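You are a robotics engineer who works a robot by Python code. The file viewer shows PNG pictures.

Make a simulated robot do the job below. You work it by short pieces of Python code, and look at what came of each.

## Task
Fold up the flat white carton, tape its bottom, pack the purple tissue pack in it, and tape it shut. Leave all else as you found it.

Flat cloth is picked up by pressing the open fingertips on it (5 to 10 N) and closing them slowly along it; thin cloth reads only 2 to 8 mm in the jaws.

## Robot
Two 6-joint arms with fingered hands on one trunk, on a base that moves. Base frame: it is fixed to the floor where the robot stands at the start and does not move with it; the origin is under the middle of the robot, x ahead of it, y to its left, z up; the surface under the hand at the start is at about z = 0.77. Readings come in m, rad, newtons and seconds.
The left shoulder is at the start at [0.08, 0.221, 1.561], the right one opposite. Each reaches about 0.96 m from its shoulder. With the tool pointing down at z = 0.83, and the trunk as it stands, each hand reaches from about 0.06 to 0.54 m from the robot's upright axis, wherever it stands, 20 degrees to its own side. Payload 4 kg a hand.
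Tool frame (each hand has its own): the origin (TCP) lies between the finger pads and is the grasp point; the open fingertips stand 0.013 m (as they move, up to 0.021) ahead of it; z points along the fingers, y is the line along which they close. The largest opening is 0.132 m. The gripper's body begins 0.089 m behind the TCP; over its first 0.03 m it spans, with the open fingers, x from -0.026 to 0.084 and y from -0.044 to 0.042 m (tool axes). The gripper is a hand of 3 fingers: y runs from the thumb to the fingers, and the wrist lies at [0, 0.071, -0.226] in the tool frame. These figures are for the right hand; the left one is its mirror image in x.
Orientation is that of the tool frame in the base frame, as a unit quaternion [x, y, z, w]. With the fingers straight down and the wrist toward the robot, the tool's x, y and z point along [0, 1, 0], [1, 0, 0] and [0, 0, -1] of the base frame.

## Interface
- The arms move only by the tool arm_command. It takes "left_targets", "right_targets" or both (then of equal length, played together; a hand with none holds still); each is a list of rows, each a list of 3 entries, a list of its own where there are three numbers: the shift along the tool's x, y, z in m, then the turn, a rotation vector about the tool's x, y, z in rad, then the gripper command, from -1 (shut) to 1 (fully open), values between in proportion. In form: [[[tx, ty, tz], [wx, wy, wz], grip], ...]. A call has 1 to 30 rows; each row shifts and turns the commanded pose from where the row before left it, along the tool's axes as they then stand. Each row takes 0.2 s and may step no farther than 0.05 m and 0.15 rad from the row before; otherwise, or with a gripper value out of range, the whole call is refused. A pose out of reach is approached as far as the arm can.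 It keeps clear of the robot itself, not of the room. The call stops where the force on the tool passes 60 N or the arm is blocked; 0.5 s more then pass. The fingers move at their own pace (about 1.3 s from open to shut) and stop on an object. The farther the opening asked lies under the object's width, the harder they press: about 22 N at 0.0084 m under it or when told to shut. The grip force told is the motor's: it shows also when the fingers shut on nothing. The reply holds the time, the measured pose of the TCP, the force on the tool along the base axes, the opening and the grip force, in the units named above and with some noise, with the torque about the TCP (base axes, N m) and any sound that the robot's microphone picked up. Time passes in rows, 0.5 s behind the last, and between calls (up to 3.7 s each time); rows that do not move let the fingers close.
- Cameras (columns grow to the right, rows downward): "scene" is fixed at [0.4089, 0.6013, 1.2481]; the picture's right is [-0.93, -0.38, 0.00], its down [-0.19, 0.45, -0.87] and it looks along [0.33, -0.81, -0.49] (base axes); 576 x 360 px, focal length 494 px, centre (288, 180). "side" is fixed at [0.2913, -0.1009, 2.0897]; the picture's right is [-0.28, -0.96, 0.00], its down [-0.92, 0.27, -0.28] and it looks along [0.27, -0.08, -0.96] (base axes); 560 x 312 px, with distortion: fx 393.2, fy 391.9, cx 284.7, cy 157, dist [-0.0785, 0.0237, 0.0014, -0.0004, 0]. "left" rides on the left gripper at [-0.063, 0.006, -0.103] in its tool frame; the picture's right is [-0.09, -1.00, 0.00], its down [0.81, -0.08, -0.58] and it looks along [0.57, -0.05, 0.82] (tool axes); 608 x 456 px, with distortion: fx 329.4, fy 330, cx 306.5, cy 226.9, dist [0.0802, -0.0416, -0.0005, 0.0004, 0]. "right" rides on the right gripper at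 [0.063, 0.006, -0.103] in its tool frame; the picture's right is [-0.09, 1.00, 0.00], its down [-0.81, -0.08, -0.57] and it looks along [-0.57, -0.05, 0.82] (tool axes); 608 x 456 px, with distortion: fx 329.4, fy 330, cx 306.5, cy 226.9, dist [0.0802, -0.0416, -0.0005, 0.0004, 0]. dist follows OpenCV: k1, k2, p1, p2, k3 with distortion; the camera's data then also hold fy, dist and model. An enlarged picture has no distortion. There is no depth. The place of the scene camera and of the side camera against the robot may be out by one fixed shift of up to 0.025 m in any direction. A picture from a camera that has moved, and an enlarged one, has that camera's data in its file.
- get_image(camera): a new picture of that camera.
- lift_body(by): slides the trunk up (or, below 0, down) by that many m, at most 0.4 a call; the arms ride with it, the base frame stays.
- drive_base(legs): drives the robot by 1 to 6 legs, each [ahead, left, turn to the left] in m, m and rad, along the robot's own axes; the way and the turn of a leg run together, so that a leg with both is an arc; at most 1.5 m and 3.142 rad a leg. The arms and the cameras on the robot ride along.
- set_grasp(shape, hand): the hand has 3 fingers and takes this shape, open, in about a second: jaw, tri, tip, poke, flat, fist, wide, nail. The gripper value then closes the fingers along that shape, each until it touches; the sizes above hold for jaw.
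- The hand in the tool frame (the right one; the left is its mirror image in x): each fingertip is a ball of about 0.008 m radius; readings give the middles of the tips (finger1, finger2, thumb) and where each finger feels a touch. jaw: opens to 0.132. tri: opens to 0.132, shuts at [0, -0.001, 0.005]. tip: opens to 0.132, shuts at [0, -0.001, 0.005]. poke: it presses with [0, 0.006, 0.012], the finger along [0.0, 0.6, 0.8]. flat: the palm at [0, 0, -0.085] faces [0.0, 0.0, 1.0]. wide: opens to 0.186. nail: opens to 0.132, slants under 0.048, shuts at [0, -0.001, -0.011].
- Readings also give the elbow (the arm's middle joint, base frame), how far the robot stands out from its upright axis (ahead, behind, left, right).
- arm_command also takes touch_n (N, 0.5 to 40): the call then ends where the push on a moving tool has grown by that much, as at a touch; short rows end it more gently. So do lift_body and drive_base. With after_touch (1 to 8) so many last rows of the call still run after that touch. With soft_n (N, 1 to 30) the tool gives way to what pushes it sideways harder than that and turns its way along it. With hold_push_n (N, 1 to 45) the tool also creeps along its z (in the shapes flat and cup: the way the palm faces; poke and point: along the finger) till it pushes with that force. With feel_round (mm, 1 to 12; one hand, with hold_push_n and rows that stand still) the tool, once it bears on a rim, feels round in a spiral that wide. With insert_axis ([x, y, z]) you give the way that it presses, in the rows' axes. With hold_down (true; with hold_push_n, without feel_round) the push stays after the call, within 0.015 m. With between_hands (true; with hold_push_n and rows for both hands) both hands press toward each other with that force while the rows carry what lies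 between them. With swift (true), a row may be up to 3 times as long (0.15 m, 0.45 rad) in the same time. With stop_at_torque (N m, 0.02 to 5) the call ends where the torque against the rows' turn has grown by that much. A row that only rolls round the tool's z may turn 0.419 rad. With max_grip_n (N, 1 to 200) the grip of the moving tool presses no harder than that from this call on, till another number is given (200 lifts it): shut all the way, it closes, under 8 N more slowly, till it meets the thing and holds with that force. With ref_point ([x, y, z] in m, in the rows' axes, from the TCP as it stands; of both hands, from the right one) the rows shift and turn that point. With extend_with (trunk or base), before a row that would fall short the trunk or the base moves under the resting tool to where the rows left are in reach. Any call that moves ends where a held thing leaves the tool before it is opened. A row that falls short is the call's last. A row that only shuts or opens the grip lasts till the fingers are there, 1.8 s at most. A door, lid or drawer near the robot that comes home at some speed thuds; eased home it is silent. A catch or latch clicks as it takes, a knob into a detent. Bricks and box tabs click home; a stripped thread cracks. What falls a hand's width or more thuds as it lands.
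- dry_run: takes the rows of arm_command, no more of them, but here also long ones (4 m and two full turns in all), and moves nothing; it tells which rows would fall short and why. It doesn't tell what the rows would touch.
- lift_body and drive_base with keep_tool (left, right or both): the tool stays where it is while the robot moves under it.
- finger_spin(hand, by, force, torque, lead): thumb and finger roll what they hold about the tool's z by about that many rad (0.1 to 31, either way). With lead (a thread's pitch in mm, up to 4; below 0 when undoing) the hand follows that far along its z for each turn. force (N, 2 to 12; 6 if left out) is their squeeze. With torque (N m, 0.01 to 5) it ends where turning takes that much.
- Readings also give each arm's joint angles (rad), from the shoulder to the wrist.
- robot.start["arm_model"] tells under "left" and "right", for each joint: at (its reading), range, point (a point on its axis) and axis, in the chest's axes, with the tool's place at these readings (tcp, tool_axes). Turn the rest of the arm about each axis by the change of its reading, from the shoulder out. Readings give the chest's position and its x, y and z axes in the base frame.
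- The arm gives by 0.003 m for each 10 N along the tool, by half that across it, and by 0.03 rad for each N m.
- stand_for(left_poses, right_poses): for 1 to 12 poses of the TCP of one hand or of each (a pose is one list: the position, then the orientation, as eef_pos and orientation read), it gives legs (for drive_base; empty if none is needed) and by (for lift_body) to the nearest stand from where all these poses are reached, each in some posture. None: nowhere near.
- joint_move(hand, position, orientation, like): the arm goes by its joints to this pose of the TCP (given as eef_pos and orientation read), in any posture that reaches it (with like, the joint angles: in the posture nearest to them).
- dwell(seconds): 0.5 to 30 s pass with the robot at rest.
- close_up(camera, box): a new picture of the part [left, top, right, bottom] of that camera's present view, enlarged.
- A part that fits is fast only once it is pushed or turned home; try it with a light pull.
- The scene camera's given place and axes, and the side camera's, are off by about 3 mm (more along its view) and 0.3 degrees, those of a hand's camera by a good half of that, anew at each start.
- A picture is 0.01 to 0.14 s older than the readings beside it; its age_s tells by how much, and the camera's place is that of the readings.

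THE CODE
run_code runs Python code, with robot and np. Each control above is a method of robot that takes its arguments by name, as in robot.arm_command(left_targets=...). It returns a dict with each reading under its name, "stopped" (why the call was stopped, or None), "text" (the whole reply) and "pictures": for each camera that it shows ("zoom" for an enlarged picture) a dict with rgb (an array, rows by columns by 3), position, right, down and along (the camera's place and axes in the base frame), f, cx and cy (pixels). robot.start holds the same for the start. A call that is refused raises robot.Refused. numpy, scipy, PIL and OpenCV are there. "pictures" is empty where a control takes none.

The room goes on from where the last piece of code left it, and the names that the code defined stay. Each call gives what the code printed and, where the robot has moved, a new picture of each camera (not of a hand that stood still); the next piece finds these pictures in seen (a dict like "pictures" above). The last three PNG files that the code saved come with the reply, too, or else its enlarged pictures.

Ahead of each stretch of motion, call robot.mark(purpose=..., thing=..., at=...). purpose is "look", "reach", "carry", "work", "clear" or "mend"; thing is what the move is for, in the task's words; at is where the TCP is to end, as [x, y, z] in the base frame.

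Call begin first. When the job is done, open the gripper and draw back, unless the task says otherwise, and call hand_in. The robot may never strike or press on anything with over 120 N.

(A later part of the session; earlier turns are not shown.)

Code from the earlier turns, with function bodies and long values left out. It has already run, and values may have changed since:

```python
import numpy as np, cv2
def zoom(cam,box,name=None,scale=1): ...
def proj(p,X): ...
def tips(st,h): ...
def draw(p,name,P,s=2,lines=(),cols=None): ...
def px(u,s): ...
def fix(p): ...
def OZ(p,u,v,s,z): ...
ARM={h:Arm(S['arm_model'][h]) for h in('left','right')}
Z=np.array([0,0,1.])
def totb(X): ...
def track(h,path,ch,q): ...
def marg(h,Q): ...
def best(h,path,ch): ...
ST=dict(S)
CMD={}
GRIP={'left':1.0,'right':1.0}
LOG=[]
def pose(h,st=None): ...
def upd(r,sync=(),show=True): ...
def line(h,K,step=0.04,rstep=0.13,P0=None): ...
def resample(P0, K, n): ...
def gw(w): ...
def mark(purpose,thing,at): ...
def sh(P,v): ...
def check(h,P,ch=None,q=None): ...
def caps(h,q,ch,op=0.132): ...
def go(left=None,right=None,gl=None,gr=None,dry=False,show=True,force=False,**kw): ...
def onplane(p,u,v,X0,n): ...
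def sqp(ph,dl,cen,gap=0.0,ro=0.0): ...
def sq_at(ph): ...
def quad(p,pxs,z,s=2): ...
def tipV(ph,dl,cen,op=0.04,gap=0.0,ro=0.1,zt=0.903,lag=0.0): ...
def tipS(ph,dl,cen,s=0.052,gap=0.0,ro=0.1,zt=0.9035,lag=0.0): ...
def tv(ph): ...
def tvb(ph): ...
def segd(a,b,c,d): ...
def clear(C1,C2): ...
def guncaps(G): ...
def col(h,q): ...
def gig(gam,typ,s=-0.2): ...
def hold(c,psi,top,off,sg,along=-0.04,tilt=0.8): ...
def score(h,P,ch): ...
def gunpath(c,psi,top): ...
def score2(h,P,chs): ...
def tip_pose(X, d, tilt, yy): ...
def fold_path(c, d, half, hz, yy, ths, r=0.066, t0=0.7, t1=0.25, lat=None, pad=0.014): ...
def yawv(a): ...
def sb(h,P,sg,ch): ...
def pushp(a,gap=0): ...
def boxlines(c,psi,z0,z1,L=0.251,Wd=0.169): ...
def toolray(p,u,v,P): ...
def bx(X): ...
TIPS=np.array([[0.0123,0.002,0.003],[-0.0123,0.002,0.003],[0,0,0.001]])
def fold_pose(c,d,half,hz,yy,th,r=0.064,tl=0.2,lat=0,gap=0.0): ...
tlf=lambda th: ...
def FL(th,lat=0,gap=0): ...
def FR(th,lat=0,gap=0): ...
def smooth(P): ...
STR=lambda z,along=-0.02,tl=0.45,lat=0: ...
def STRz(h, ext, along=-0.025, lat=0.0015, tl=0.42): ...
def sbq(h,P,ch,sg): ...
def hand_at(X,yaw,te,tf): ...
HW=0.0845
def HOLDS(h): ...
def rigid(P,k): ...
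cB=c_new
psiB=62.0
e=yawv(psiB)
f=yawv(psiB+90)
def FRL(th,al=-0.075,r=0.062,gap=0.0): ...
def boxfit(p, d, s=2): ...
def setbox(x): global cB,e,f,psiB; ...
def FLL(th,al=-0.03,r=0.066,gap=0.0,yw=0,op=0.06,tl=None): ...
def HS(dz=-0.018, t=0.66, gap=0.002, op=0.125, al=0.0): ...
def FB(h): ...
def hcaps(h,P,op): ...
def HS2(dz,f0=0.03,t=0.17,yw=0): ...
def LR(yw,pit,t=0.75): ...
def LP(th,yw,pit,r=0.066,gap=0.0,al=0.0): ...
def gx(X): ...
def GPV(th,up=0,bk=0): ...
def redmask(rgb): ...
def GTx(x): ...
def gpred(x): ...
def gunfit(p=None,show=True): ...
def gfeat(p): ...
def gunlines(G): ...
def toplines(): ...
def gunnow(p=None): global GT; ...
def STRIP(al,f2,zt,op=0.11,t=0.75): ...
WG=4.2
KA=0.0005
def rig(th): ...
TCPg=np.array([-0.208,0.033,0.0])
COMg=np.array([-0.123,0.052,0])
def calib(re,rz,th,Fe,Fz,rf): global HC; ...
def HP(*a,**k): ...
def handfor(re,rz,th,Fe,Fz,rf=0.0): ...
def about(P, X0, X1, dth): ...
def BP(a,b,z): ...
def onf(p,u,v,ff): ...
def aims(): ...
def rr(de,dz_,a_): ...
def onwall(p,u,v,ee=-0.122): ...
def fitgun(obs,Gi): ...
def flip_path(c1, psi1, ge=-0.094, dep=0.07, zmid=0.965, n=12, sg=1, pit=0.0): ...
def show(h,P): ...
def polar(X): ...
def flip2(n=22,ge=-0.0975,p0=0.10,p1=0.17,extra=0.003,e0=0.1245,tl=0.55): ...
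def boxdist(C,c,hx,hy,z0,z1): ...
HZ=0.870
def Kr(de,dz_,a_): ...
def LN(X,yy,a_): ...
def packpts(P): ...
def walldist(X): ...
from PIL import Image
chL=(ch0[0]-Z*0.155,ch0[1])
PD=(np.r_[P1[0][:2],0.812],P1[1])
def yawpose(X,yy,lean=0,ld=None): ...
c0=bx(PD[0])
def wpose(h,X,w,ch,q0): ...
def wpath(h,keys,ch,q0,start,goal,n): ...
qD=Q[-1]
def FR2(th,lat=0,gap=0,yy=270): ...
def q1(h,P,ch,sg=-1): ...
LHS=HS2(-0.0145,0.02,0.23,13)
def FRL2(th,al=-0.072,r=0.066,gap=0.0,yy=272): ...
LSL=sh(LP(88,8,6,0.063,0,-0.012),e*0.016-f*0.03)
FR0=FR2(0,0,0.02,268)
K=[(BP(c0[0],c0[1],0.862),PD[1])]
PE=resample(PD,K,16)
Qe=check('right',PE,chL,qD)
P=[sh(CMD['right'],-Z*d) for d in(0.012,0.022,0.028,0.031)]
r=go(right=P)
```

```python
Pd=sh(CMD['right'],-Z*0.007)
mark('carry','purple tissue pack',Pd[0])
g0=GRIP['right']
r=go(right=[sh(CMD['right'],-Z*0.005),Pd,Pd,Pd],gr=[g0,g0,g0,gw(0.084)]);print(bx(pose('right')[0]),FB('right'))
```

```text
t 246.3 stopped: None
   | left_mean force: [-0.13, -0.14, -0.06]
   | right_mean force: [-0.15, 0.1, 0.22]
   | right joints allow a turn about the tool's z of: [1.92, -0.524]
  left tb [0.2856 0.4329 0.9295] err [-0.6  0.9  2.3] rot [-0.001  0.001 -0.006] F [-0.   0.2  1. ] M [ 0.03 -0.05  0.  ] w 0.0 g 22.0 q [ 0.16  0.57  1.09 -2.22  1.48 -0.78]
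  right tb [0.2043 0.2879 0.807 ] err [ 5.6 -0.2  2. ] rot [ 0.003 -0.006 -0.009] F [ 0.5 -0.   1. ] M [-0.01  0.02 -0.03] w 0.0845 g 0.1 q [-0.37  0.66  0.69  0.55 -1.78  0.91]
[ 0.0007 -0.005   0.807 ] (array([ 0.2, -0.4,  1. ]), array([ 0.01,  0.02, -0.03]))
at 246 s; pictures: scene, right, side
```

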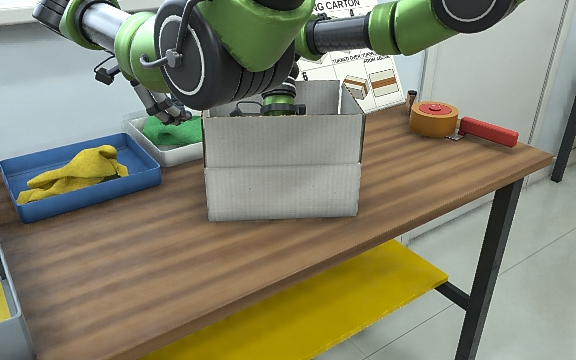

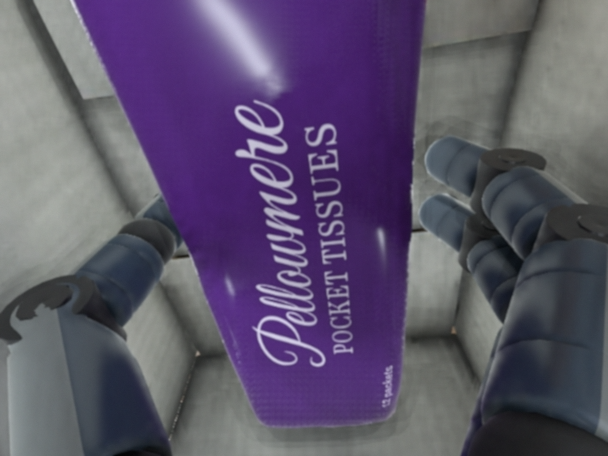

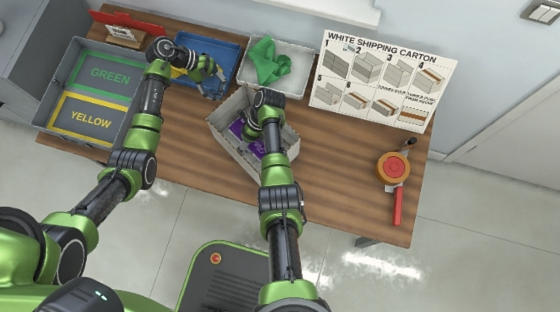

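```python
def FR2(th,lat=0,gap=0,yy=268): return fold_pose(cB,e,0.1255,HZ,yawv(yy),th,r=0.06,tl=np.interp(th,[0,90,140],[0.68,0.25,0.03]),lat=-f*lat,gap=gap)
FR0=FR2(0,0,0.024)
K=[(BP(c0[0],c0[1]+0.003,0.862),PD[1])]
for ee,zz,yy,ln in [(-0.004,0.9,313,0.03),(-0.018,0.94,295,0.12),(-0.05,0.975,281,0.25),(-0.095,0.994,272,0.4),(-0.14,0.99,268,0.53),(-0.166,0.965,268,0.63)]:
    K.append(yawpose(BP(c0[0]+ee,c0[1]+0.003,zz),yy,ln,e))
K.append(FR0)
PE=resample(CMD['right'],K,17)
Qe=check('right',PE);print(Qe[:,4].round(2),[round(float(col('right',q)),2) for q in Qe][-1])
gg=[gw(0.084)]*3+[-1]*14
print([round(float(min(walldist(a_+(b_-a_)*t_)-r_ for a_,b_,r_ in hcaps('right',P,0.085 if i<4 else 0.03)+caps('right',q,chL)[2:5] for t_ in np.linspace(0,1,5))),3) for i,(P,q) in enumerate(zip(PE,Qe))])
print([round(float(P[0][2]),3) for P in PE])
mark('reach','near short top flap of the carton',FR0[0])
r=go(right=PE,gr=gg);print(bx(pose('right')[0]),FB('right'))
```

```text
right margins [1.49 1.06 0.43 1.55 0.05 1.17] maxstep 0.18 end [ 0.21 -0.09  1.83  1.32 -1.68  1.33]
[-1.88 -1.96 -1.95 -1.94 -1.92 -1.89 -1.86 -1.83 -1.8  -1.76 -1.72 -1.69 -1.66 -1.64 -1.64 -1.66 -1.68] 0.15
[0.007, 0.006, 0.006, 0.007, 0.025, 0.028, 0.032, 0.036, 0.04, 0.036, 0.028, 0.018, 0.012, 0.015, 0.02, 0.015, 0.013]
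[0.835, 0.864, 0.877, 0.89, 0.903, 0.915, 0.927, 0.939, 0.952, 0.964, 0.976, 0.985, 0.993, 0.991, 0.981, 0.958, 0.929]
t 250.9 stopped: None
   | right joints allow a turn about the tool's z of: [1.571, -0.524]
  left tb [0.2855 0.4323 0.9295] err [-0.7  0.3  2.3] rot [-0.001  0.001 -0.006] F [-0.4 -0.6  0.5] M [-0.04 -0.01  0.  ] w 0.0 g 22.0 q [ 0.16  0.58  1.08 -2.22  1.48 -0.79]
  right tb [0.1168 0.1485 0.9293] err [ 2.5 -0.   0.4] rot [ 0.004 -0.005 -0.005] F [-0.   0.4 -1. ] M [-0.04 -0.01 -0.01] w 0.0 g 22.0 q [ 0.21 -0.1   1.85  1.32 -1.68  1.34]
[-0.1639 -0.0014  0.9293] (array([ 0.4,  0.3, -1. ]), array([-0.03,  0.03, -0.01]))
at 251 s; pictures: scene, right, side
```

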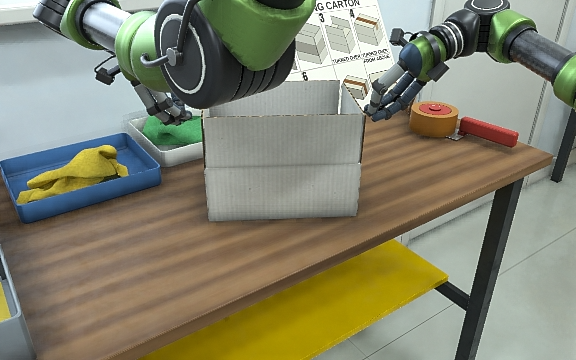

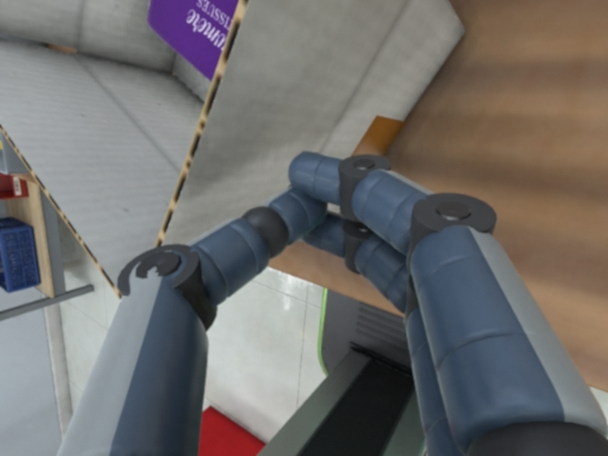

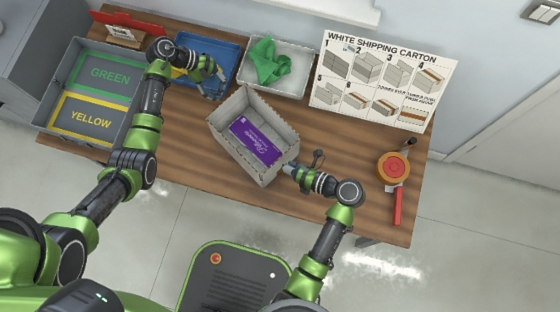

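```python
pz=zoom('side',[190,70,320,200],'/tmp/z1.png',2)
def boxl(ztop=0.957):
    L_=[[BP(a*.1255,b*.0855,z) for a,b in((1,1),(1,-1),(-1,-1),(-1,1),(1,1))] for z in(ztop,HZ)]
    return L_
ps=zoom('scene',[180,60,400,240],'/tmp/z2.png',2)
print(pz['rgb'].shape,ps['rgb'].shape)
```

```text
(312, 560, 3) (360, 576, 3)
at 251 s; pictures: z1.png, z2.png
```

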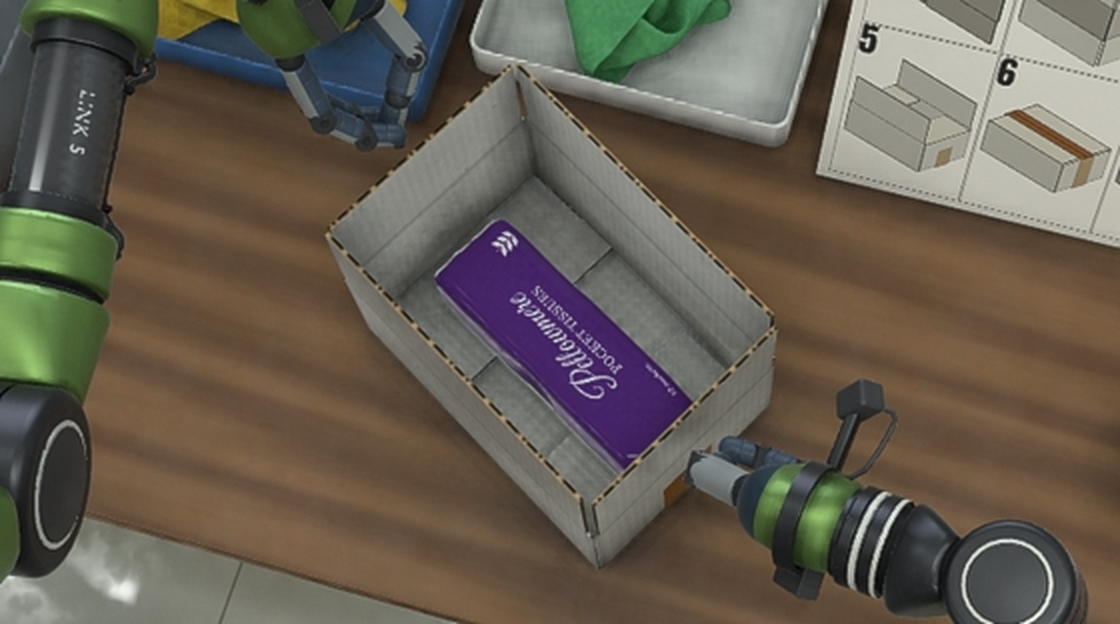

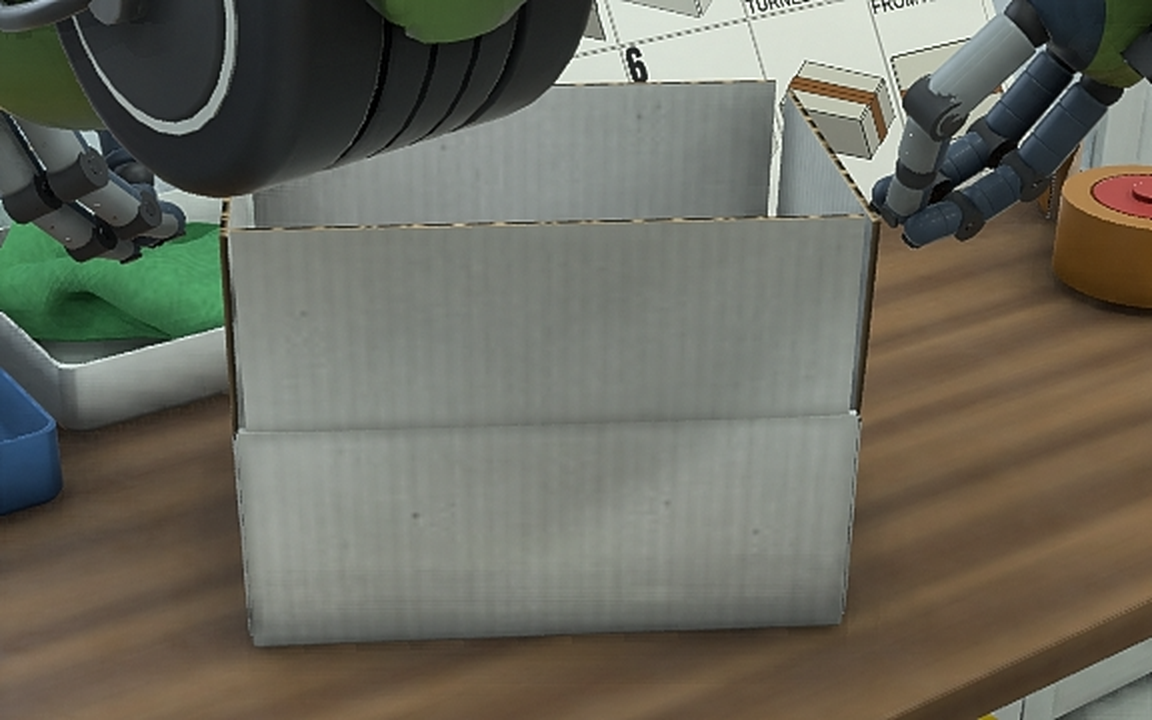

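```python
x=boxfit(pz,dict(A=(327,234,0.957),F=(518,63,0.957),B=(776,319,0.957),N=(589,504,0.957)))
for nm,u,v,z in[('hingeN',860,414,0.870),('hingeA',235,432,0.870)]:
    X=onf(fix(ps),px(u,2),px(v,2),0.0855) if False else None
ths=[0,8,20,33,46,59,72,84,94,102,106]
PL=[FL(t) for t in ths];PR=[FR2(t) for t in ths]
check('left',PL);check('right',PR)
print([round(float(clear(hcaps('right',a,0),hcaps('left',b,0))),3) for a,b in zip(PR,PL)])
def longd(C):
    out=9
    for a_,b_,r_ in C:
        for t_ in np.linspace(0,1,6):
            d=bx(a_+(b_-a_)*t_);out=min(out,np.linalg.norm([max(0,abs(d[0])-0.1245),abs(abs(d[1])-0.0845),max(0,d[2]-0.958)])-r_-0.002)
    return round(float(out),3)
print([longd(hcaps('right',a,0)) for a in PR],[longd(hcaps('left',a,0)) for a in PL])
print([bx(P[0]).round(3) for P in (PR[0],PR[-1],PL[0],PL[-1])])
```

```text
centre [0.2009 0.2895] psi 59.5 phi 92.2 res 0.0018
left margins [1.73 1.44 0.72 0.31 0.55 2.24] maxstep 0.07 end [-0.13  0.29  1.43 -2.55  1.23 -0.71]
right margins [1.65 1.09 0.75 1.56 0.39 1.2 ] maxstep 0.08 end [-0.22  0.17  1.56  0.81 -1.44  1.8 ]
[0.252, 0.235, 0.209, 0.183, 0.158, 0.137, 0.109, 0.075, 0.071, 0.069, 0.066]
[0.058, 0.056, 0.052, 0.048, 0.044, 0.042, 0.041, 0.03, 0.021, 0.014, 0.011] [0.05, 0.045, 0.04, 0.036, 0.034, 0.034, 0.034, 0.034, 0.034, 0.034, 0.034]
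[array([-0.141,  0.001,  0.929]), array([-0.058,  0.001,  0.867]), array([ 0.146, -0.001,  0.927]), array([ 0.053, -0.001,  0.868])]
at 251 s; pictures: none, as the robot has not moved
```

```python
x[:2]=(x[:2]+[0.1997,0.2899])/2;x[2]=np.radians(59.3);setbox(x)
ths=[2,12,24,36,48,60,72,84,94,102,108,110]
PL=[FL(0,0,0.008)]+[FL(t) for t in ths];PR=[FR2(0,0,0.008)]+[FR2(t,yy=268+10*t/110) for t in ths]
check('left',PL);check('right',PR)
print(min(clear(hcaps('right',a,0),hcaps('left',b,0)) for a,b in zip(PR,PL)),[longd(hcaps('right',a,0)) for a in PR])
mark('work','short top flaps of the carton',PR[-1][0])
r=go(left=PL,right=PR);print(FB('left'),FB('right'))
```

```text
left margins [1.72 1.44 0.69 0.3  0.54 2.23] maxstep 0.06 end [-0.13  0.29  1.42 -2.56  1.22 -0.72]
right margins [1.64 1.08 0.75 1.55 0.37 1.34] maxstep 0.06 end [-0.22  0.21  1.5   0.81 -1.54  1.66]
0.06029217222968665 [0.061, 0.058, 0.054, 0.05, 0.045, 0.042, 0.04, 0.04, 0.035, 0.026, 0.019, 0.015, 0.014]
t 254.1 stopped: None
   | left joints allow a turn about the tool's z of: [1.571, -0.349]
   | right joints allow a turn about the tool's z of: [1.222, -0.873]
  left tb [0.2287 0.3351 0.8677] err [-0.3 -0.5  4.6] rot [-0.005 -0.006  0.005] F [ 0.9 -0.   2. ] M [ 0.02 -0.07  0.02] w 0.0 g 22.0 q [-0.13  0.27  1.46 -2.56  1.23 -0.7 ]
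  right tb [0.1747 0.243  0.8639] err [4.3 2.  1. ] rot [-0.001 -0.007 -0.006] F [ 1.2 -0.1  2.9] M [-0.04  0.02  0.  ] w 0.0 g 21.5 q [-0.23  0.21  1.52  0.81 -1.54  1.67]
(array([ 0.4, -0.8,  2. ]), array([-0.05, -0.05,  0.02])) (array([ 0.6, -1.1,  2.9]), array([0.  , 0.04, 0.  ]))
at 254 s; pictures: scene, right, left, side
```

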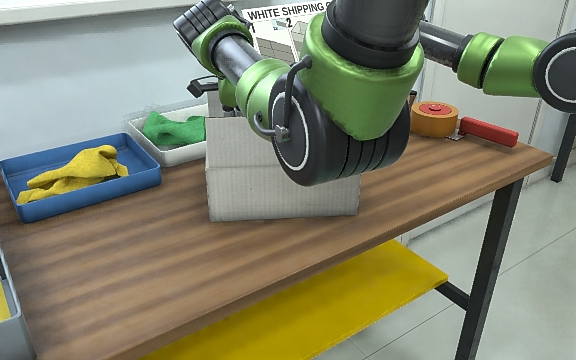

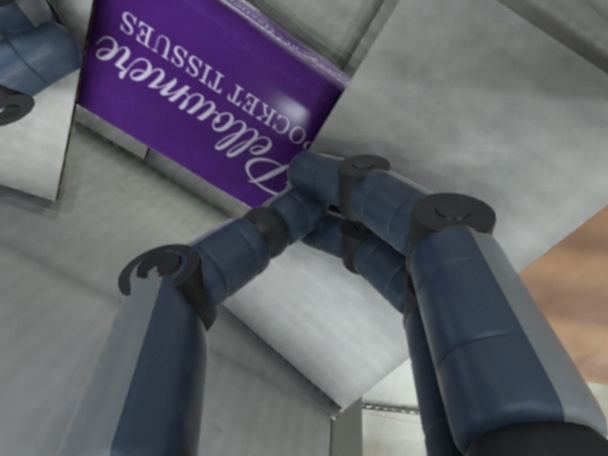

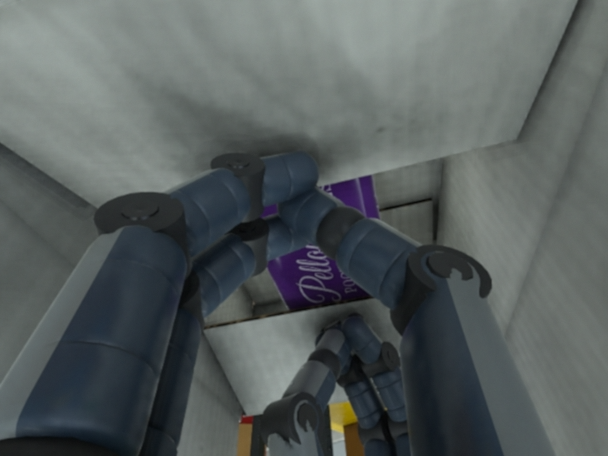

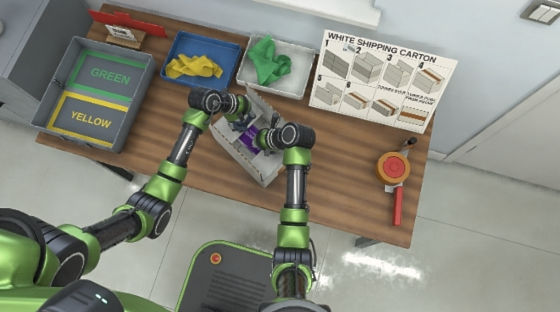

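```python
def keypath(P0,P1,pts,ts=None):
    ts=ts or np.linspace(0,1,len(pts)+2)[1:-1];w=lg(P1[1]@P0[1].T)
    return [(X,rv(w*t_)@P0[1]) for X,t_ in zip(pts,ts)]+[P1]
RL0=FRL2(0,gap=0.024,yy=264)
KR=keypath(CMD['right'],RL0,[BP(-0.066,0,0.9),BP(-0.074,-0.008,0.945),BP(-0.078,-0.035,0.98),BP(-0.078,-0.07,0.992),BP(-0.076,-0.103,0.987),BP(-0.074,-0.122,0.963)],[0.03,0.12,0.35,0.6,0.8,0.95])
n=14
PR=resample(CMD['right'],KR,n)
LH=HS2(0.046,0.02,0.23,13)
KL=keypath(CMD['left'],LH,[BP(0.058,0.002,0.895),BP(0.05,0.008,0.918),BP(0.025,0.015,0.922)],[0.1,0.45,0.85])
PL=resample(CMD['left'],KL,11);PL=PL+[LH]*3
gl=[-1]*6+[gw(0.165)]*8
ops=np.clip((np.arange(n)-5)*0.03,0,0.165)
QR=check('right',PR);QL=check('left',PL)
print([round(float(clear(hcaps('right',a,0),hcaps('left',b,o))),3) for a,b,o in zip(PR,PL,ops)])
print([round(float(clear(caps('right',a,chL,0),caps('left',b,chL,o))),3) for a,b,o in zip(QR,QL,ops)])
print([longd(hcaps('right',a,0)) for a in PR],[longd(hcaps('left',a,o)) for a,o in zip(PL,ops)])
print([round(float(col('left',q)),2) for q in QL])
```

```text
right margins [1.65 1.37 0.25 1.58 0.21 1.04] maxstep 0.18 end [ 0.1   0.74  0.65  1.28 -1.7   1.69]
left margins [1.65 1.36 0.89 0.32 0.31 1.42] maxstep 0.08 end [-0.21  0.21  1.68 -2.42  1.7  -1.58]
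[0.068, 0.068, 0.068, 0.062, 0.059, 0.056, 0.055, 0.052, 0.056, 0.068, 0.087, 0.093, 0.098, 0.101]
[0.07, 0.07, 0.071, 0.072, 0.073, 0.074, 0.073, 0.07, 0.071, 0.078, 0.092, 0.095, 0.098, 0.098]
[0.026, 0.037, 0.034, 0.036, 0.031, 0.027, 0.023, 0.016, 0.014, 0.015, 0.015, 0.012, 0.019, 0.024] [0.03, 0.029, 0.027, 0.026, 0.025, 0.024, 0.019, 0.015, 0.014, 0.012, 0.011, 0.01, 0.01, 0.01]
[0.28, 0.28, 0.27, 0.27, 0.27, 0.27, 0.26, 0.26, 0.26, 0.25, 0.24, 0.24, 0.24, 0.24]
at 254 s; pictures: none, as the robot has not moved
```

```python
mark('reach','top flaps of the carton',RL0[0])
r=go(left=PL,right=PR,gl=gl);print(FB('left'),FB('right'));print([bx(t).round(3) for t in tips(ST,'left')])
pz=zoom('side',[190,70,320,200],'/tmp/z1.png',2)
```

```text
t 257.6 stopped: None
   | left_touch: [-, [0.0075, 0.0968, -0.0004], [0.0051, -0.1072, -0.0068]]
   | left joints allow a turn about the tool's z of: [0.524, -1.047]
   | right joints allow a turn about the tool's z of: [1.047, -0.175]
  left tb [0.1846 0.3002 0.9174] err [1.5 0.2 1.4] rot [ 0.005 -0.001  0.002] F [0.1 0.3 0. ] M [ 0.15 -0.06  0.04] w 0.1704 g 0.0 q [-0.22  0.2   1.71 -2.43  1.7  -1.56]
  right tb [0.2775 0.1632 0.9384] err [2.8 1.  2.9] rot [ 0.002 -0.007  0.001] F [-0.1 -0.6  0.4] M [ 0.03  0.02 -0.01] w 0.0 g 22.3 q [ 0.1   0.72  0.71  1.28 -1.71  1.71]
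(array([0.4, 0. , 0. ]), array([ 0.02, -0.16,  0.04])) (array([-0.6, -0.3,  0.4]), array([ 0.03, -0.01, -0.01]))
[array([0.092, 0.029, 0.927]), array([0.085, 0.051, 0.92 ]), array([-0.094, -0.   ,  0.927])]
at 258 s; pictures: scene, right, left, side, z1.png
```

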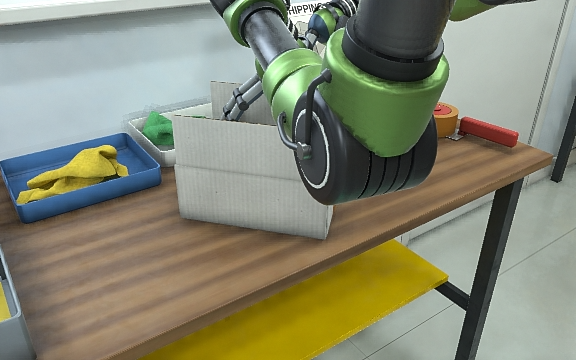

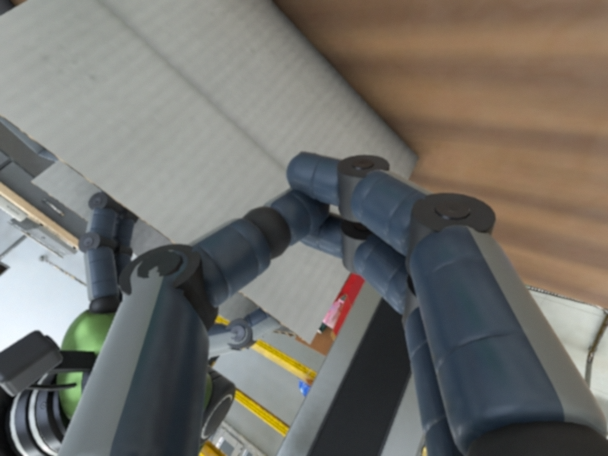

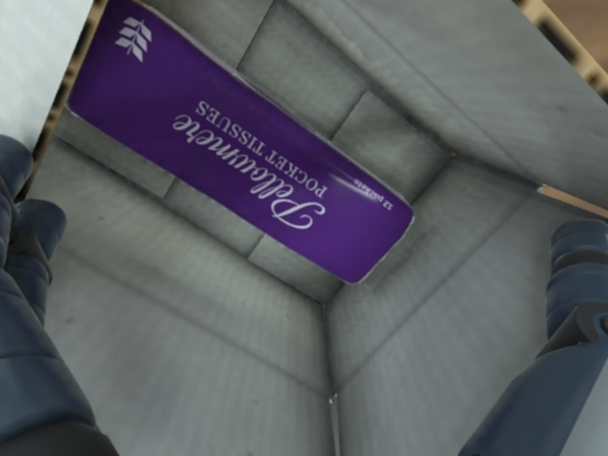

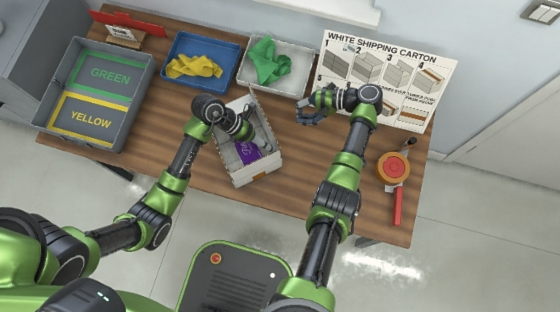

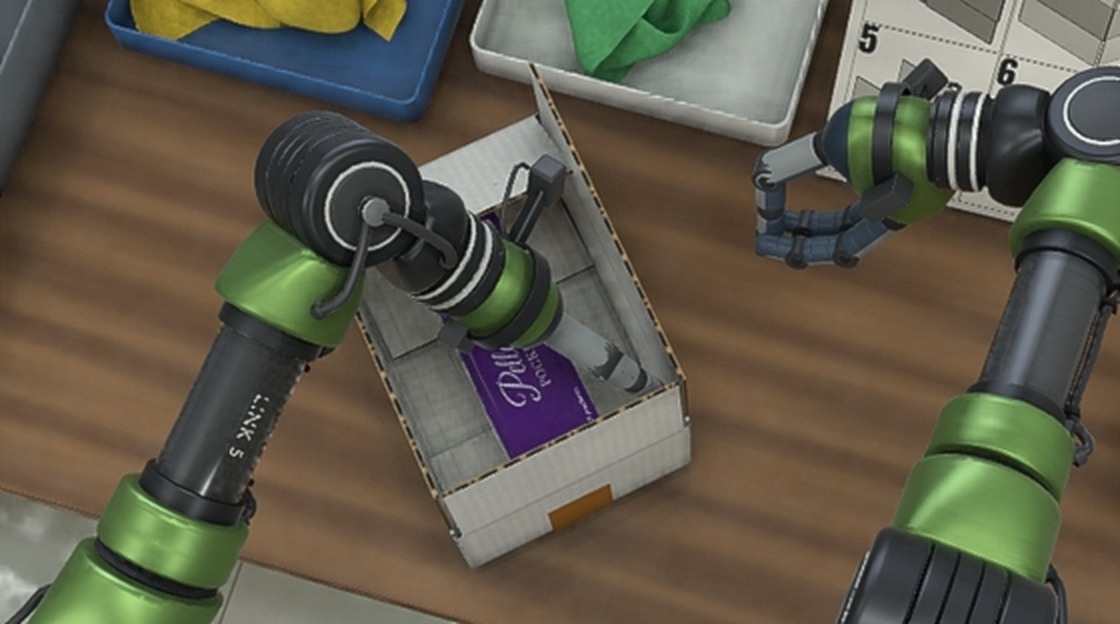

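```python
oldbox=(cB.copy(),psiB)
ps=zoom('scene',[150,60,370,250],'/tmp/z2.png',2)
pl=robot.get_image(camera='left')['pictures']['left']
Image.fromarray(pl['rgb']).resize((1216,912),Image.LANCZOS).save('/tmp/l.png')
pz=zoom('side',[210,80,310,195],'/tmp/z1.png',2)
```

```text
at 258 s; pictures: z2.png, l.png, z1.png
```

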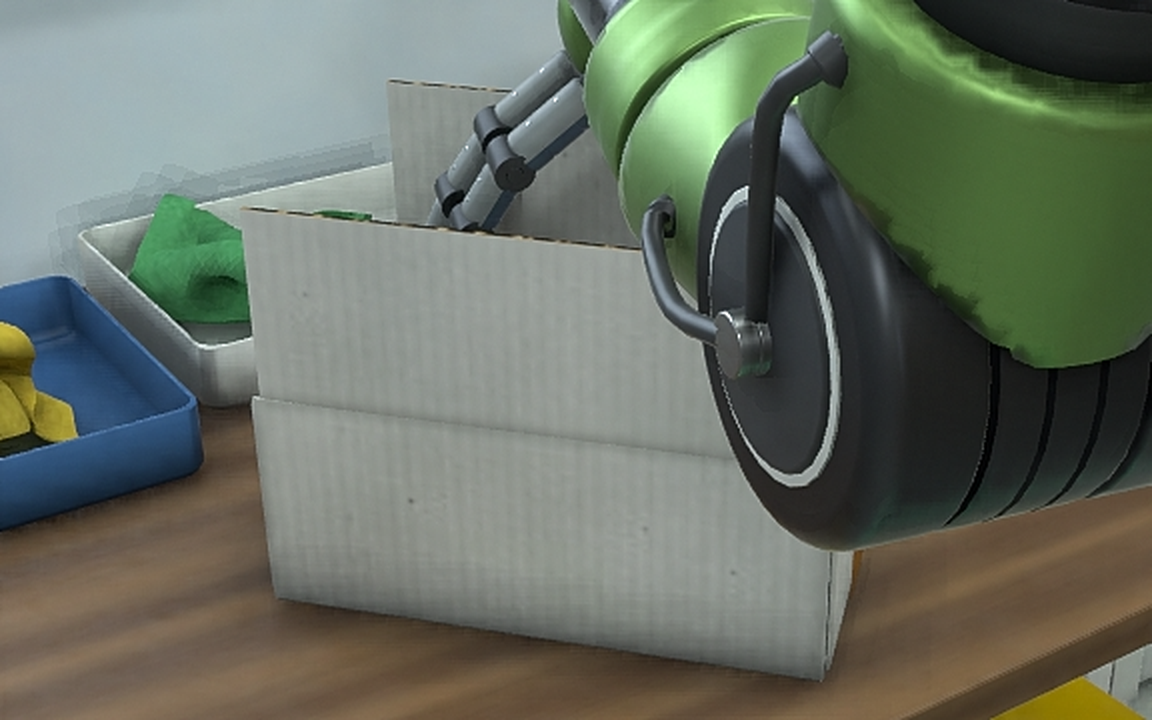

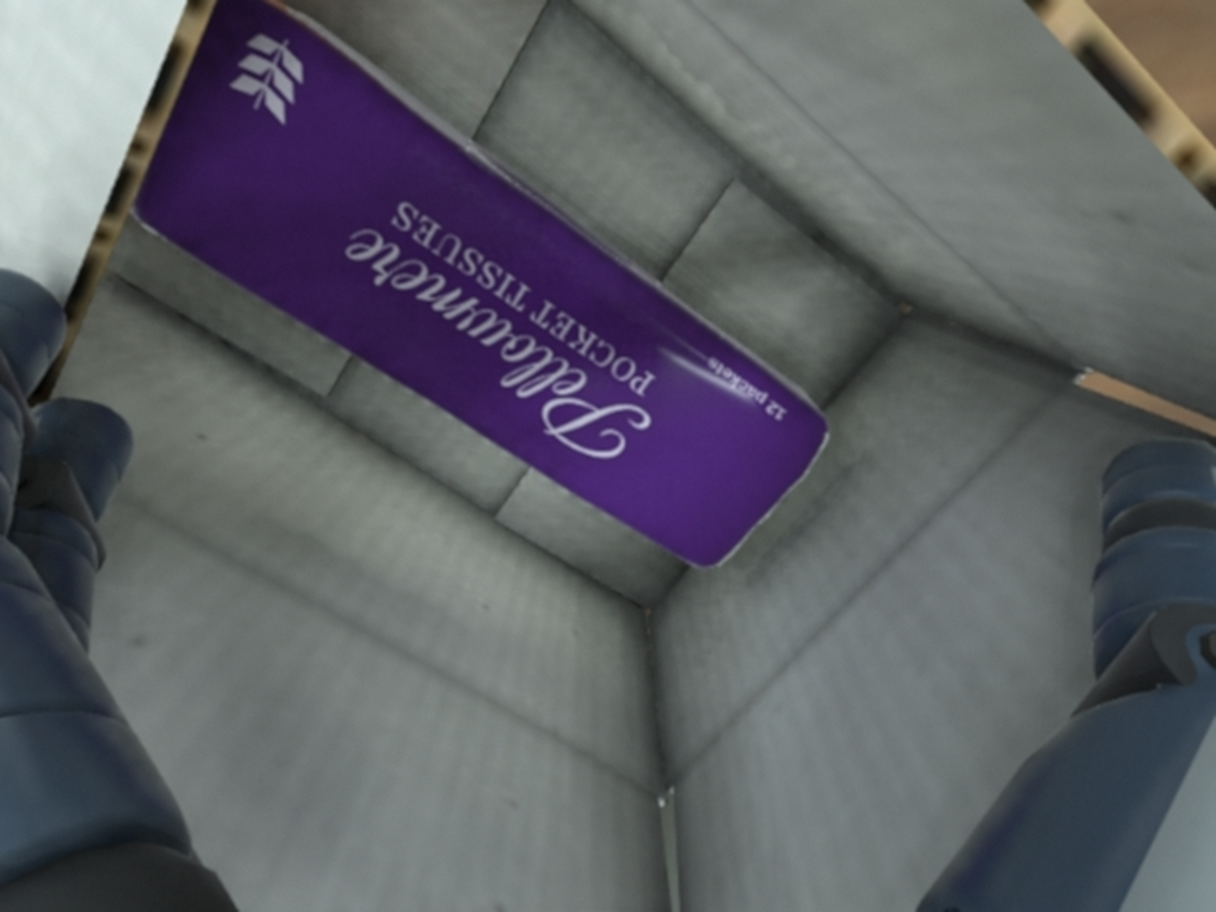

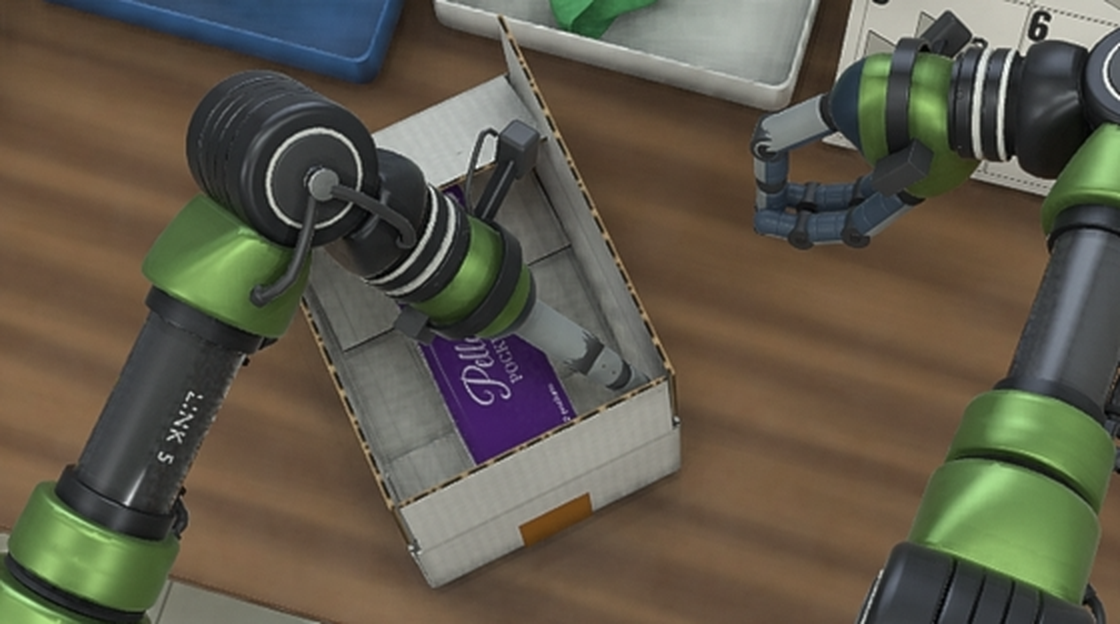

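```python
x=boxfit(pz,dict(F=(510,76,0.870),B=(678,422,0.870),N=(414,549,0.870)))
x2=boxfit(pz,dict(B=(681,466,0.768),N=(434,587,0.768),F=(510,76,0.870)))
print([totb(OZ(ps,u,v,2,z)).round(4) for u,v,z in[(278,598,0.768),(822,680,0.768),(253,397,0.870)]])
setbox(x)
print('tips',[bx(t).round(3) for t in tips(ST,'left')],'right',bx(pose('right')[0]))
def hingeang(p,u,v,s,sg,long_=False,fx=True):
    # angle (deg, inward from upright) of a flap whose free edge passes through this pixel
    out=[];pp=fix(p) if fx else p
    for th in np.arange(-20,125,0.5):
        a=np.radians(th);d=(0.0845 if long_ else 0.1245)-0.0855*np.sin(a);z=HZ+0.0855*np.cos(a)
        A_,B_=[proj(pp,BP(k*0.12,sg*d,z) if long_ else BP(sg*d,k*0.08,z)) for k in(-1,1)]
        t_=unit(np.r_[B_-A_,0])[:2];w_=np.array([px(u,s),px(v,s)])-A_;out.append((abs(t_[0]*w_[1]-t_[1]*w_[0]),th))
    out.sort();return [(round(float(a),2),b) for a,b in out[:3]]
print('near',hingeang(pz,540,438,2,-1),'far',hingeang(pz,450,183,2,1))
print('far L',hingeang(pl,140,160,2,1,fx=False))
print('long r',hingeang(pz,590,200,2,-1,True),'long l',hingeang(pz,350,410,2,1,True))
draw(fix(pz),'/tmp/d.png',[],2,boxl())
for l in LOG[-60:]: pass
```

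```text
centre [0.192  0.3307] psi 40.7 phi 91.6 res 0.0012
centre [0.1916 0.3302] psi 40.8 phi 91.9 res 0.0018
[array([0.2343, 0.474 , 0.768 ]), array([0.0412, 0.3094, 0.768 ]), array([0.2378, 0.4726, 0.87  ])]
tips [array([0.058, 0.02 , 0.927]), array([0.044, 0.039, 0.92 ]), array([-0.11 , -0.067,  0.927])] right [-0.0445 -0.1827  0.9384]
near [(0.1, np.float64(2.0)), (0.55, np.float64(1.5)), (0.73, np.float64(2.5))] far [(0.15, np.float64(54.5)), (0.4, np.float64(54.0)), (0.69, np.float64(55.0))]
far L [(0.46, np.float64(54.0)), (0.93, np.float64(29.5)), (2.22, np.float64(54.5))]
long r [(0.23, np.float64(-1.0)), (0.41, np.float64(-1.5)), (0.88, np.float64(-0.5))] long l [(0.08, np.float64(-1.0)), (0.6, np.float64(-1.5)), (0.75, np.float64(-0.5))]
at 258 s; pictures: d.png
```

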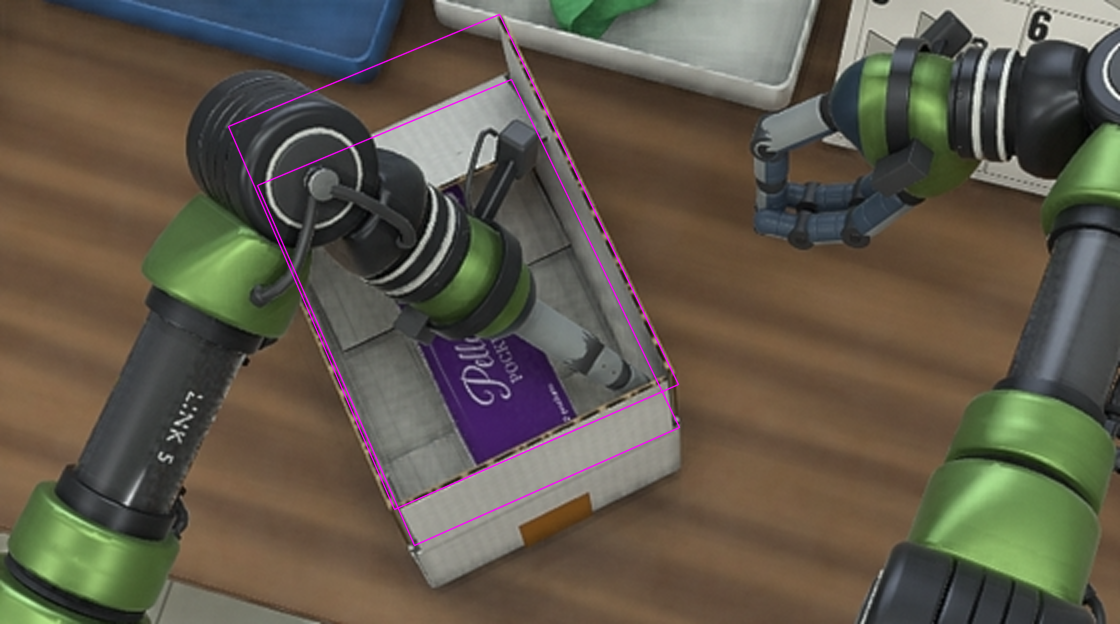

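```python
print(TCPg,COMg,WG,KA,HC)
xnew=x.copy();xold=np.r_[totb(oldbox[0])[:2],np.radians(oldbox[1]),np.pi/2]
def tapeposes(top=0.875):
    K=[(0.16,top-0.048,-2,0,0),(0.1375,top-0.048,0,6,0),(0.1375,top,2,6,0),(0.12,top+0.012,4,0,7),(0.06,top+0.012,8,0,7),(-0.03,top+0.012,22,0,7),(-0.12,top+0.012,45,0,7),(-0.1375,top-0.005,52,-6,0),(-0.1375,top-0.06,52,-6,0),(-0.1375,top-0.06,33,-6,0)]
    return [handfor(*k) for k in K]
for nm,xx in(('old',xold),('new',xnew)):
    setbox(xx);K=tapeposes()
    for dz in(0,-0.04,-0.08):
        ch=(chL[0]+Z*dz,chL[1]);P=[K[0]]+line('right',K[1:],P0=K[0])
        o=[(marg('right',Q).round(2),round(float(min(col('right',q) for q in Q)),3),Q[0].round(2),Q[-1].round(2)) for m,st,Q in best('right',P,ch) if st<0.9]
        print(nm,dz,o[:2])
    print([totb(k[0]).round(3) for k in K])
setbox(xnew)
```

```text
[-0.208  0.033  0.   ] [-0.123  0.052  0.   ] 4.2 0.0005 (array([-0.0022, -0.007 ,  0.0027]), array([[ 0.2755, -0.0044,  0.9613],
       [-0.0243, -0.9997,  0.0023],
       [ 0.961 , -0.024 , -0.2755]]))
old 0 []
old -0.04 []
old -0.08 []
[array([0.303, 0.462, 1.036]), array([0.287, 0.435, 1.037]), array([0.283, 0.429, 1.086]), array([0.271, 0.409, 1.095]), array([0.233, 0.345, 1.096]), array([0.161, 0.223, 1.091]), array([0.076, 0.08 , 1.056]), array([0.058, 0.049, 1.025]), array([0.058, 0.049, 0.97 ]), array([0.087, 0.099, 1.009])]
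new 0 []
new -0.04 []
new -0.08 []
[array([0.344, 0.461, 1.036]), array([0.32 , 0.441, 1.037]), array([0.315, 0.436, 1.086]), array([0.297, 0.421, 1.095]), array([0.24 , 0.372, 1.096]), array([0.134, 0.28 , 1.091]), array([0.008, 0.172, 1.056]), array([-0.02 ,  0.148,  1.025]), array([-0.02 ,  0.148,  0.97 ]), array([0.024, 0.186, 1.009])]
at 258 s; pictures: none, as the robot has not moved
```

```python
def tapeposes(top=0.875):
    K=[(0.16,top-0.048,-2,0,0),(0.1375,top-0.048,0,6,0),(0.1375,top,2,6,0),(0.12,top+0.012,4,0,7),(0.06,top+0.012,8,0,7),(-0.03,top+0.012,22,0,7),(-0.12,top+0.012,45,0,7),(-0.1375,top-0.005,52,-6,0),(-0.1375,top-0.06,52,-6,0),(-0.1375,top-0.06,33,-6,0)]
    return [HP(*k) for k in K]
for nm,xx in(('old',xold),('new',xnew)):
    setbox(xx);K=tapeposes()
    for dz in(0,-0.04,-0.08):
        ch=(chL[0]+Z*dz,chL[1]);P=[K[0]]+line('right',K[1:],P0=K[0])
        o=[(marg('right',Q).round(2),round(float(min(col('right',q) for q in Q)),3),Q[0].round(2),Q[-1].round(2)) for m,st,Q in best('right',P,ch) if st<0.9]
        print(nm,dz,o[:2])
        print('   ',[ (lambda q:None if q is None else q.round(1).tolist())(q1('right',k,ch)) for k in (K[0],K[2],K[4],K[6],K[8])])
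    print([totb(k[0]).round(3) for k in K])
setbox(xnew)
import re
for i,l in enumerate(LOG):
    m=re.search(r'right_joint angles: (.*)',l);c=re.search(r'clock: (.*)',l);cp=re.search(r'chest position: (.*)',l);p=re.search(r'right_eef_pos: (.*)',l)
    if 'heard' in l: print(i,c and c.group(1),re.search(r'heard: (.*)',l).group(1),m and m.group(1),cp and cp.group(1),totb(np.array(eval(p.group(1)))))
```

```text
old 0 [(array([1.2 , 1.01, 0.03, 0.96, 0.1 , 0.22]), 0.161, array([-0.49,  1.01,  0.67,  0.58, -1.19,  2.64]), array([ 0.46, -0.06,  1.9 ,  1.58, -1.69,  2.05])), (array([1.2 , 1.01, 0.03, 0.16, 0.1 , 1.62]), 0.161, array([-0.49,  1.01,  0.67, -2.57,  1.19, -0.5 ]), array([ 0.46, -0.06,  1.9 , -1.56,  1.69, -1.1 ]))]
    [[-0.5, 1.0, 0.7, 0.6, -1.2, 2.6], [-0.5, 1.1, 0.8, 0.4, -1.5, 2.8], [-0.3, 0.6, 1.6, 0.7, -1.5, 2.7], [0.5, 0.0, 2.1, 1.4, -1.8, 2.3], [0.7, -0.1, 1.6, 1.9, -1.9, 1.8]]
old -0.04 [(array([1.2 , 1.03, 0.17, 0.14, 0.13, 1.74]), 0.163, array([-0.49,  1.02,  0.76, -2.59,  1.28, -0.44]), array([ 0.46, -0.04,  2.  , -1.55,  1.69, -0.98])), (array([1.2 , 1.03, 0.17, 0.93, 0.13, 0.19]), 0.163, array([-0.49,  1.02,  0.76,  0.56, -1.28,  2.7 ]), array([ 0.46, -0.04,  2.  ,  1.59, -1.69,  2.16]))]
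    [[-0.5, 1.0, 0.8, 0.6, -1.3, 2.7], [-0.5, 1.1, 0.8, 0.4, -1.5, 2.8], [-0.3, 0.6, 1.7, 0.7, -1.6, 2.8], [0.5, 0.1, 2.2, 1.5, -1.8, 2.4], [0.7, -0.1, 1.7, 1.9, -1.9, 1.9]]
old -0.08 [(array([1.2 , 1.01, 0.25, 0.14, 0.17, 1.86]), 0.166, array([-0.49,  1.05,  0.82, -2.6 ,  1.35, -0.39]), array([ 0.46, -0.  ,  2.08, -1.53,  1.69, -0.86])), (array([1.2 , 1.01, 0.25, 0.9 , 0.17, 0.13]), 0.166, array([-0.49,  1.05,  0.82,  0.54, -1.36,  2.75]), array([ 0.46, -0.  ,  2.08,  1.61, -1.69,  2.29]))]
    [[-0.5, 1.1, 0.8, 0.5, -1.4, 2.7], [-0.5, 1.1, 0.8, 0.4, -1.6, 2.8], [-0.3, 0.7, 1.7, 0.7, -1.7, 2.9], [0.5, 0.1, 2.2, 1.5, -1.8, 2.6], [0.7, -0.1, 1.8, 1.9, -1.8, 2.0]]
[array([0.301, 0.455, 1.038]), array([0.286, 0.428, 1.041]), array([0.282, 0.422, 1.089]), array([0.27 , 0.401, 1.096]), array([0.231, 0.337, 1.097]), array([0.159, 0.216, 1.091]), array([0.075, 0.073, 1.054]), array([0.057, 0.044, 1.019]), array([0.057, 0.044, 0.964]), array([0.086, 0.092, 1.005])]
new 0 []
    [[-0.5, 1.1, 0.6, 0.4, -1.0, 2.9], [-0.5, 1.1, 0.7, 0.3, -1.3, 3.1], [-0.4, 0.5, 1.7, 0.5, -1.4, 3.0], [0.2, -0.5, 2.5, 1.2, -1.3, 2.4], [0.6, -0.6, 2.0, 1.9, -1.6, 1.5]]
new -0.04 [(array([ 1.27,  0.54, -0.05,  0.03,  0.45,  1.5 ]), -0.098, array([-0.49,  1.06,  0.68, -2.75,  1.1 , -0.16]), array([ 0.22, -0.49,  2.37, -1.74,  1.16, -1.02])), (array([ 1.27,  0.54, -0.04,  1.01,  0.45, -0.09]), -0.098, array([-0.49,  1.06,  0.68,  0.39, -1.1 ,  2.98]), array([ 0.22, -0.49,  2.37,  1.4 , -1.16,  2.12]))]
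    [[-0.5, 1.1, 0.7, 0.4, -1.1, 3.0], [-0.5, 1.1, 0.7, 0.3, -1.4, 3.1], [-0.4, 0.6, 1.7, 0.4, -1.5, 3.1], [0.2, -0.4, 2.6, 1.1, -1.4, 2.5], [0.6, -0.6, 2.1, 1.9, -1.5, 1.6]]
new -0.08 [(array([ 1.27,  0.54, -0.09,  0.03,  0.35,  1.61]), -0.098, array([-0.49,  1.09,  0.75, -2.77,  1.19, -0.12]), array([ 0.22, -0.46,  2.47, -1.79,  1.18, -0.88])), (array([ 1.27,  0.54, -0.09,  1.01,  0.35, -0.14]), -0.098, array([-0.49,  1.09,  0.75,  0.37, -1.19,  3.02]), array([ 0.22, -0.46,  2.47,  1.35, -1.18,  2.27]))]
    [[-0.5, 1.1, 0.8, 0.4, -1.2, 3.0], [-0.5, 1.2, 0.7, 0.3, -1.5, 3.1], [-0.4, 0.6, 1.8, 0.4, -1.5, 3.1], [0.2, -0.3, 2.7, 1.1, -1.4, 2.7], [0.6, -0.6, 2.2, 1.9, -1.5, 1.7]]
[array([0.34 , 0.455, 1.038]), array([0.317, 0.435, 1.041]), array([0.311, 0.43 , 1.089]), array([0.293, 0.414, 1.096]), array([0.236, 0.365, 1.097]), array([0.13 , 0.274, 1.091]), array([0.004, 0.165, 1.054]), array([-0.022,  0.143,  1.019]), array([-0.022,  0.143,  0.964]), array([0.021, 0.18 , 1.005])]
57 174.2 rip [-0.428, 0.815, 0.0, 1.094, 0.445, -1.347, 2.892] [0.2315, 0.1643, 1.4893] [0.2962 0.3893 1.1182]
58 177.1 rip, rip [-0.422, 0.836, 0.0, 1.225, 0.438, -1.482, 2.95] [0.2312, 0.1643, 1.4893] [0.2889 0.3818 1.1743]
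59 179.1 rip [-0.396, 0.744, 0.0, 1.407, 0.454, -1.564, 2.964] [0.2302, 0.1635, 1.489] [0.2647 0.3538 1.1761]
61 184.0 rip, rip [-0.061, 0.161, 0.0, 2.206, 0.846, -1.548, 2.81] [0.2285, 0.1637, 1.49] [0.1327 0.2093 1.1679]
62 186.5 rip, rip [0.391, -0.206, 0.0, 2.367, 1.307, -1.573, 2.414] [0.2277, 0.1638, 1.4884] [0.0416 0.1153 1.1402]
65 194.9 rip [0.71, -0.342, 0.0, 2.086, 1.78, -1.71, 1.932] [0.2289, 0.1628, 1.4901] [0.0135 0.0789 1.0953]
67 198.0 rip [0.782, -0.33, 0.0, 1.815, 1.913, -1.838, 1.702] [0.227, 0.1632, 1.4904] [0.0028 0.07   1.0461]
68 200.1 snap [0.501, -0.316, 0.0, 2.149, 1.585, -1.531, 2.021] [0.2264, 0.1628, 1.4895] [0.0403 0.1111 1.0882]
at 258 s; pictures: none, as the robot has not moved
```

```python
for w_,u_,ps_ in[(0.2,0.29,59),(0.19,0.275,59),(0.185,0.28,59),(0.19,0.29,59),(0.2,0.27,55),(0.195,0.275,52),(0.19,0.28,64),(0.18,0.26,59),(0.21,0.30,59),(0.2,0.29,53)]:
    setbox([w_,u_,np.radians(ps_)]);K=tapeposes();P=[K[0]]+line('right',K[1:],P0=K[0]);out=[]
    for dz in(0,-0.025):
        ch=(chL[0]+Z*dz,chL[1]);q=q1('right',K[4],ch);Qa=track('right',[K[3],K[2],K[1],K[0]],ch,q);Qb=track('right',line('right',K[5:],P0=K[4]),ch,q)
        if Qa is None or Qb is None: out.append(None);continue
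        Q_=np.vstack([Qa,Qb]);out.append((marg('right',Q_).round(2)[2:].tolist(),round(float(min(col('right',q) for q in Q_)),3)))
    print(w_,u_,ps_,out)
setbox(xnew)
```

```text
0.2 0.29 59 [([0.03, 0.96, 0.1, 0.22], 0.157), ([0.13, 0.94, 0.12, 0.2], 0.158)]
0.19 0.275 59 [([0.28, 0.95, 0.05, 0.2], 0.157), ([0.34, 0.93, 0.07, 0.18], 0.159)]
0.185 0.28 59 [([0.31, 0.95, 0.05, 0.19], 0.147), ([0.36, 0.93, 0.07, 0.17], 0.15)]
0.19 0.29 59 [([0.19, 0.96, 0.08, 0.2], 0.146), ([0.26, 0.94, 0.1, 0.18], 0.147)]
0.2 0.27 55 [([0.18, 0.96, 0.1, 0.18], 0.128), ([0.25, 0.94, 0.12, 0.16], 0.129)]
0.195 0.275 52 [([0.21, 0.97, 0.13, 0.13], 0.086), ([0.27, 0.95, 0.15, 0.11], 0.085)]
0.19 0.28 64 [([0.28, 0.94, 0.01, 0.26], 0.206), ([0.34, 0.92, 0.03, 0.23], 0.208)]
0.18 0.26 59 [([0.41, 0.94, 0.0, 0.19], 0.157), ([0.38, 0.91, 0.02, 0.17], 0.161)]
0.21 0.3 59 [None, None]
0.2 0.29 53 [([0.01, 0.97, 0.16, 0.15], 0.09), ([0.11, 0.96, 0.18, 0.13], 0.09)]
at 258 s; pictures: none, as the robot has not moved
```

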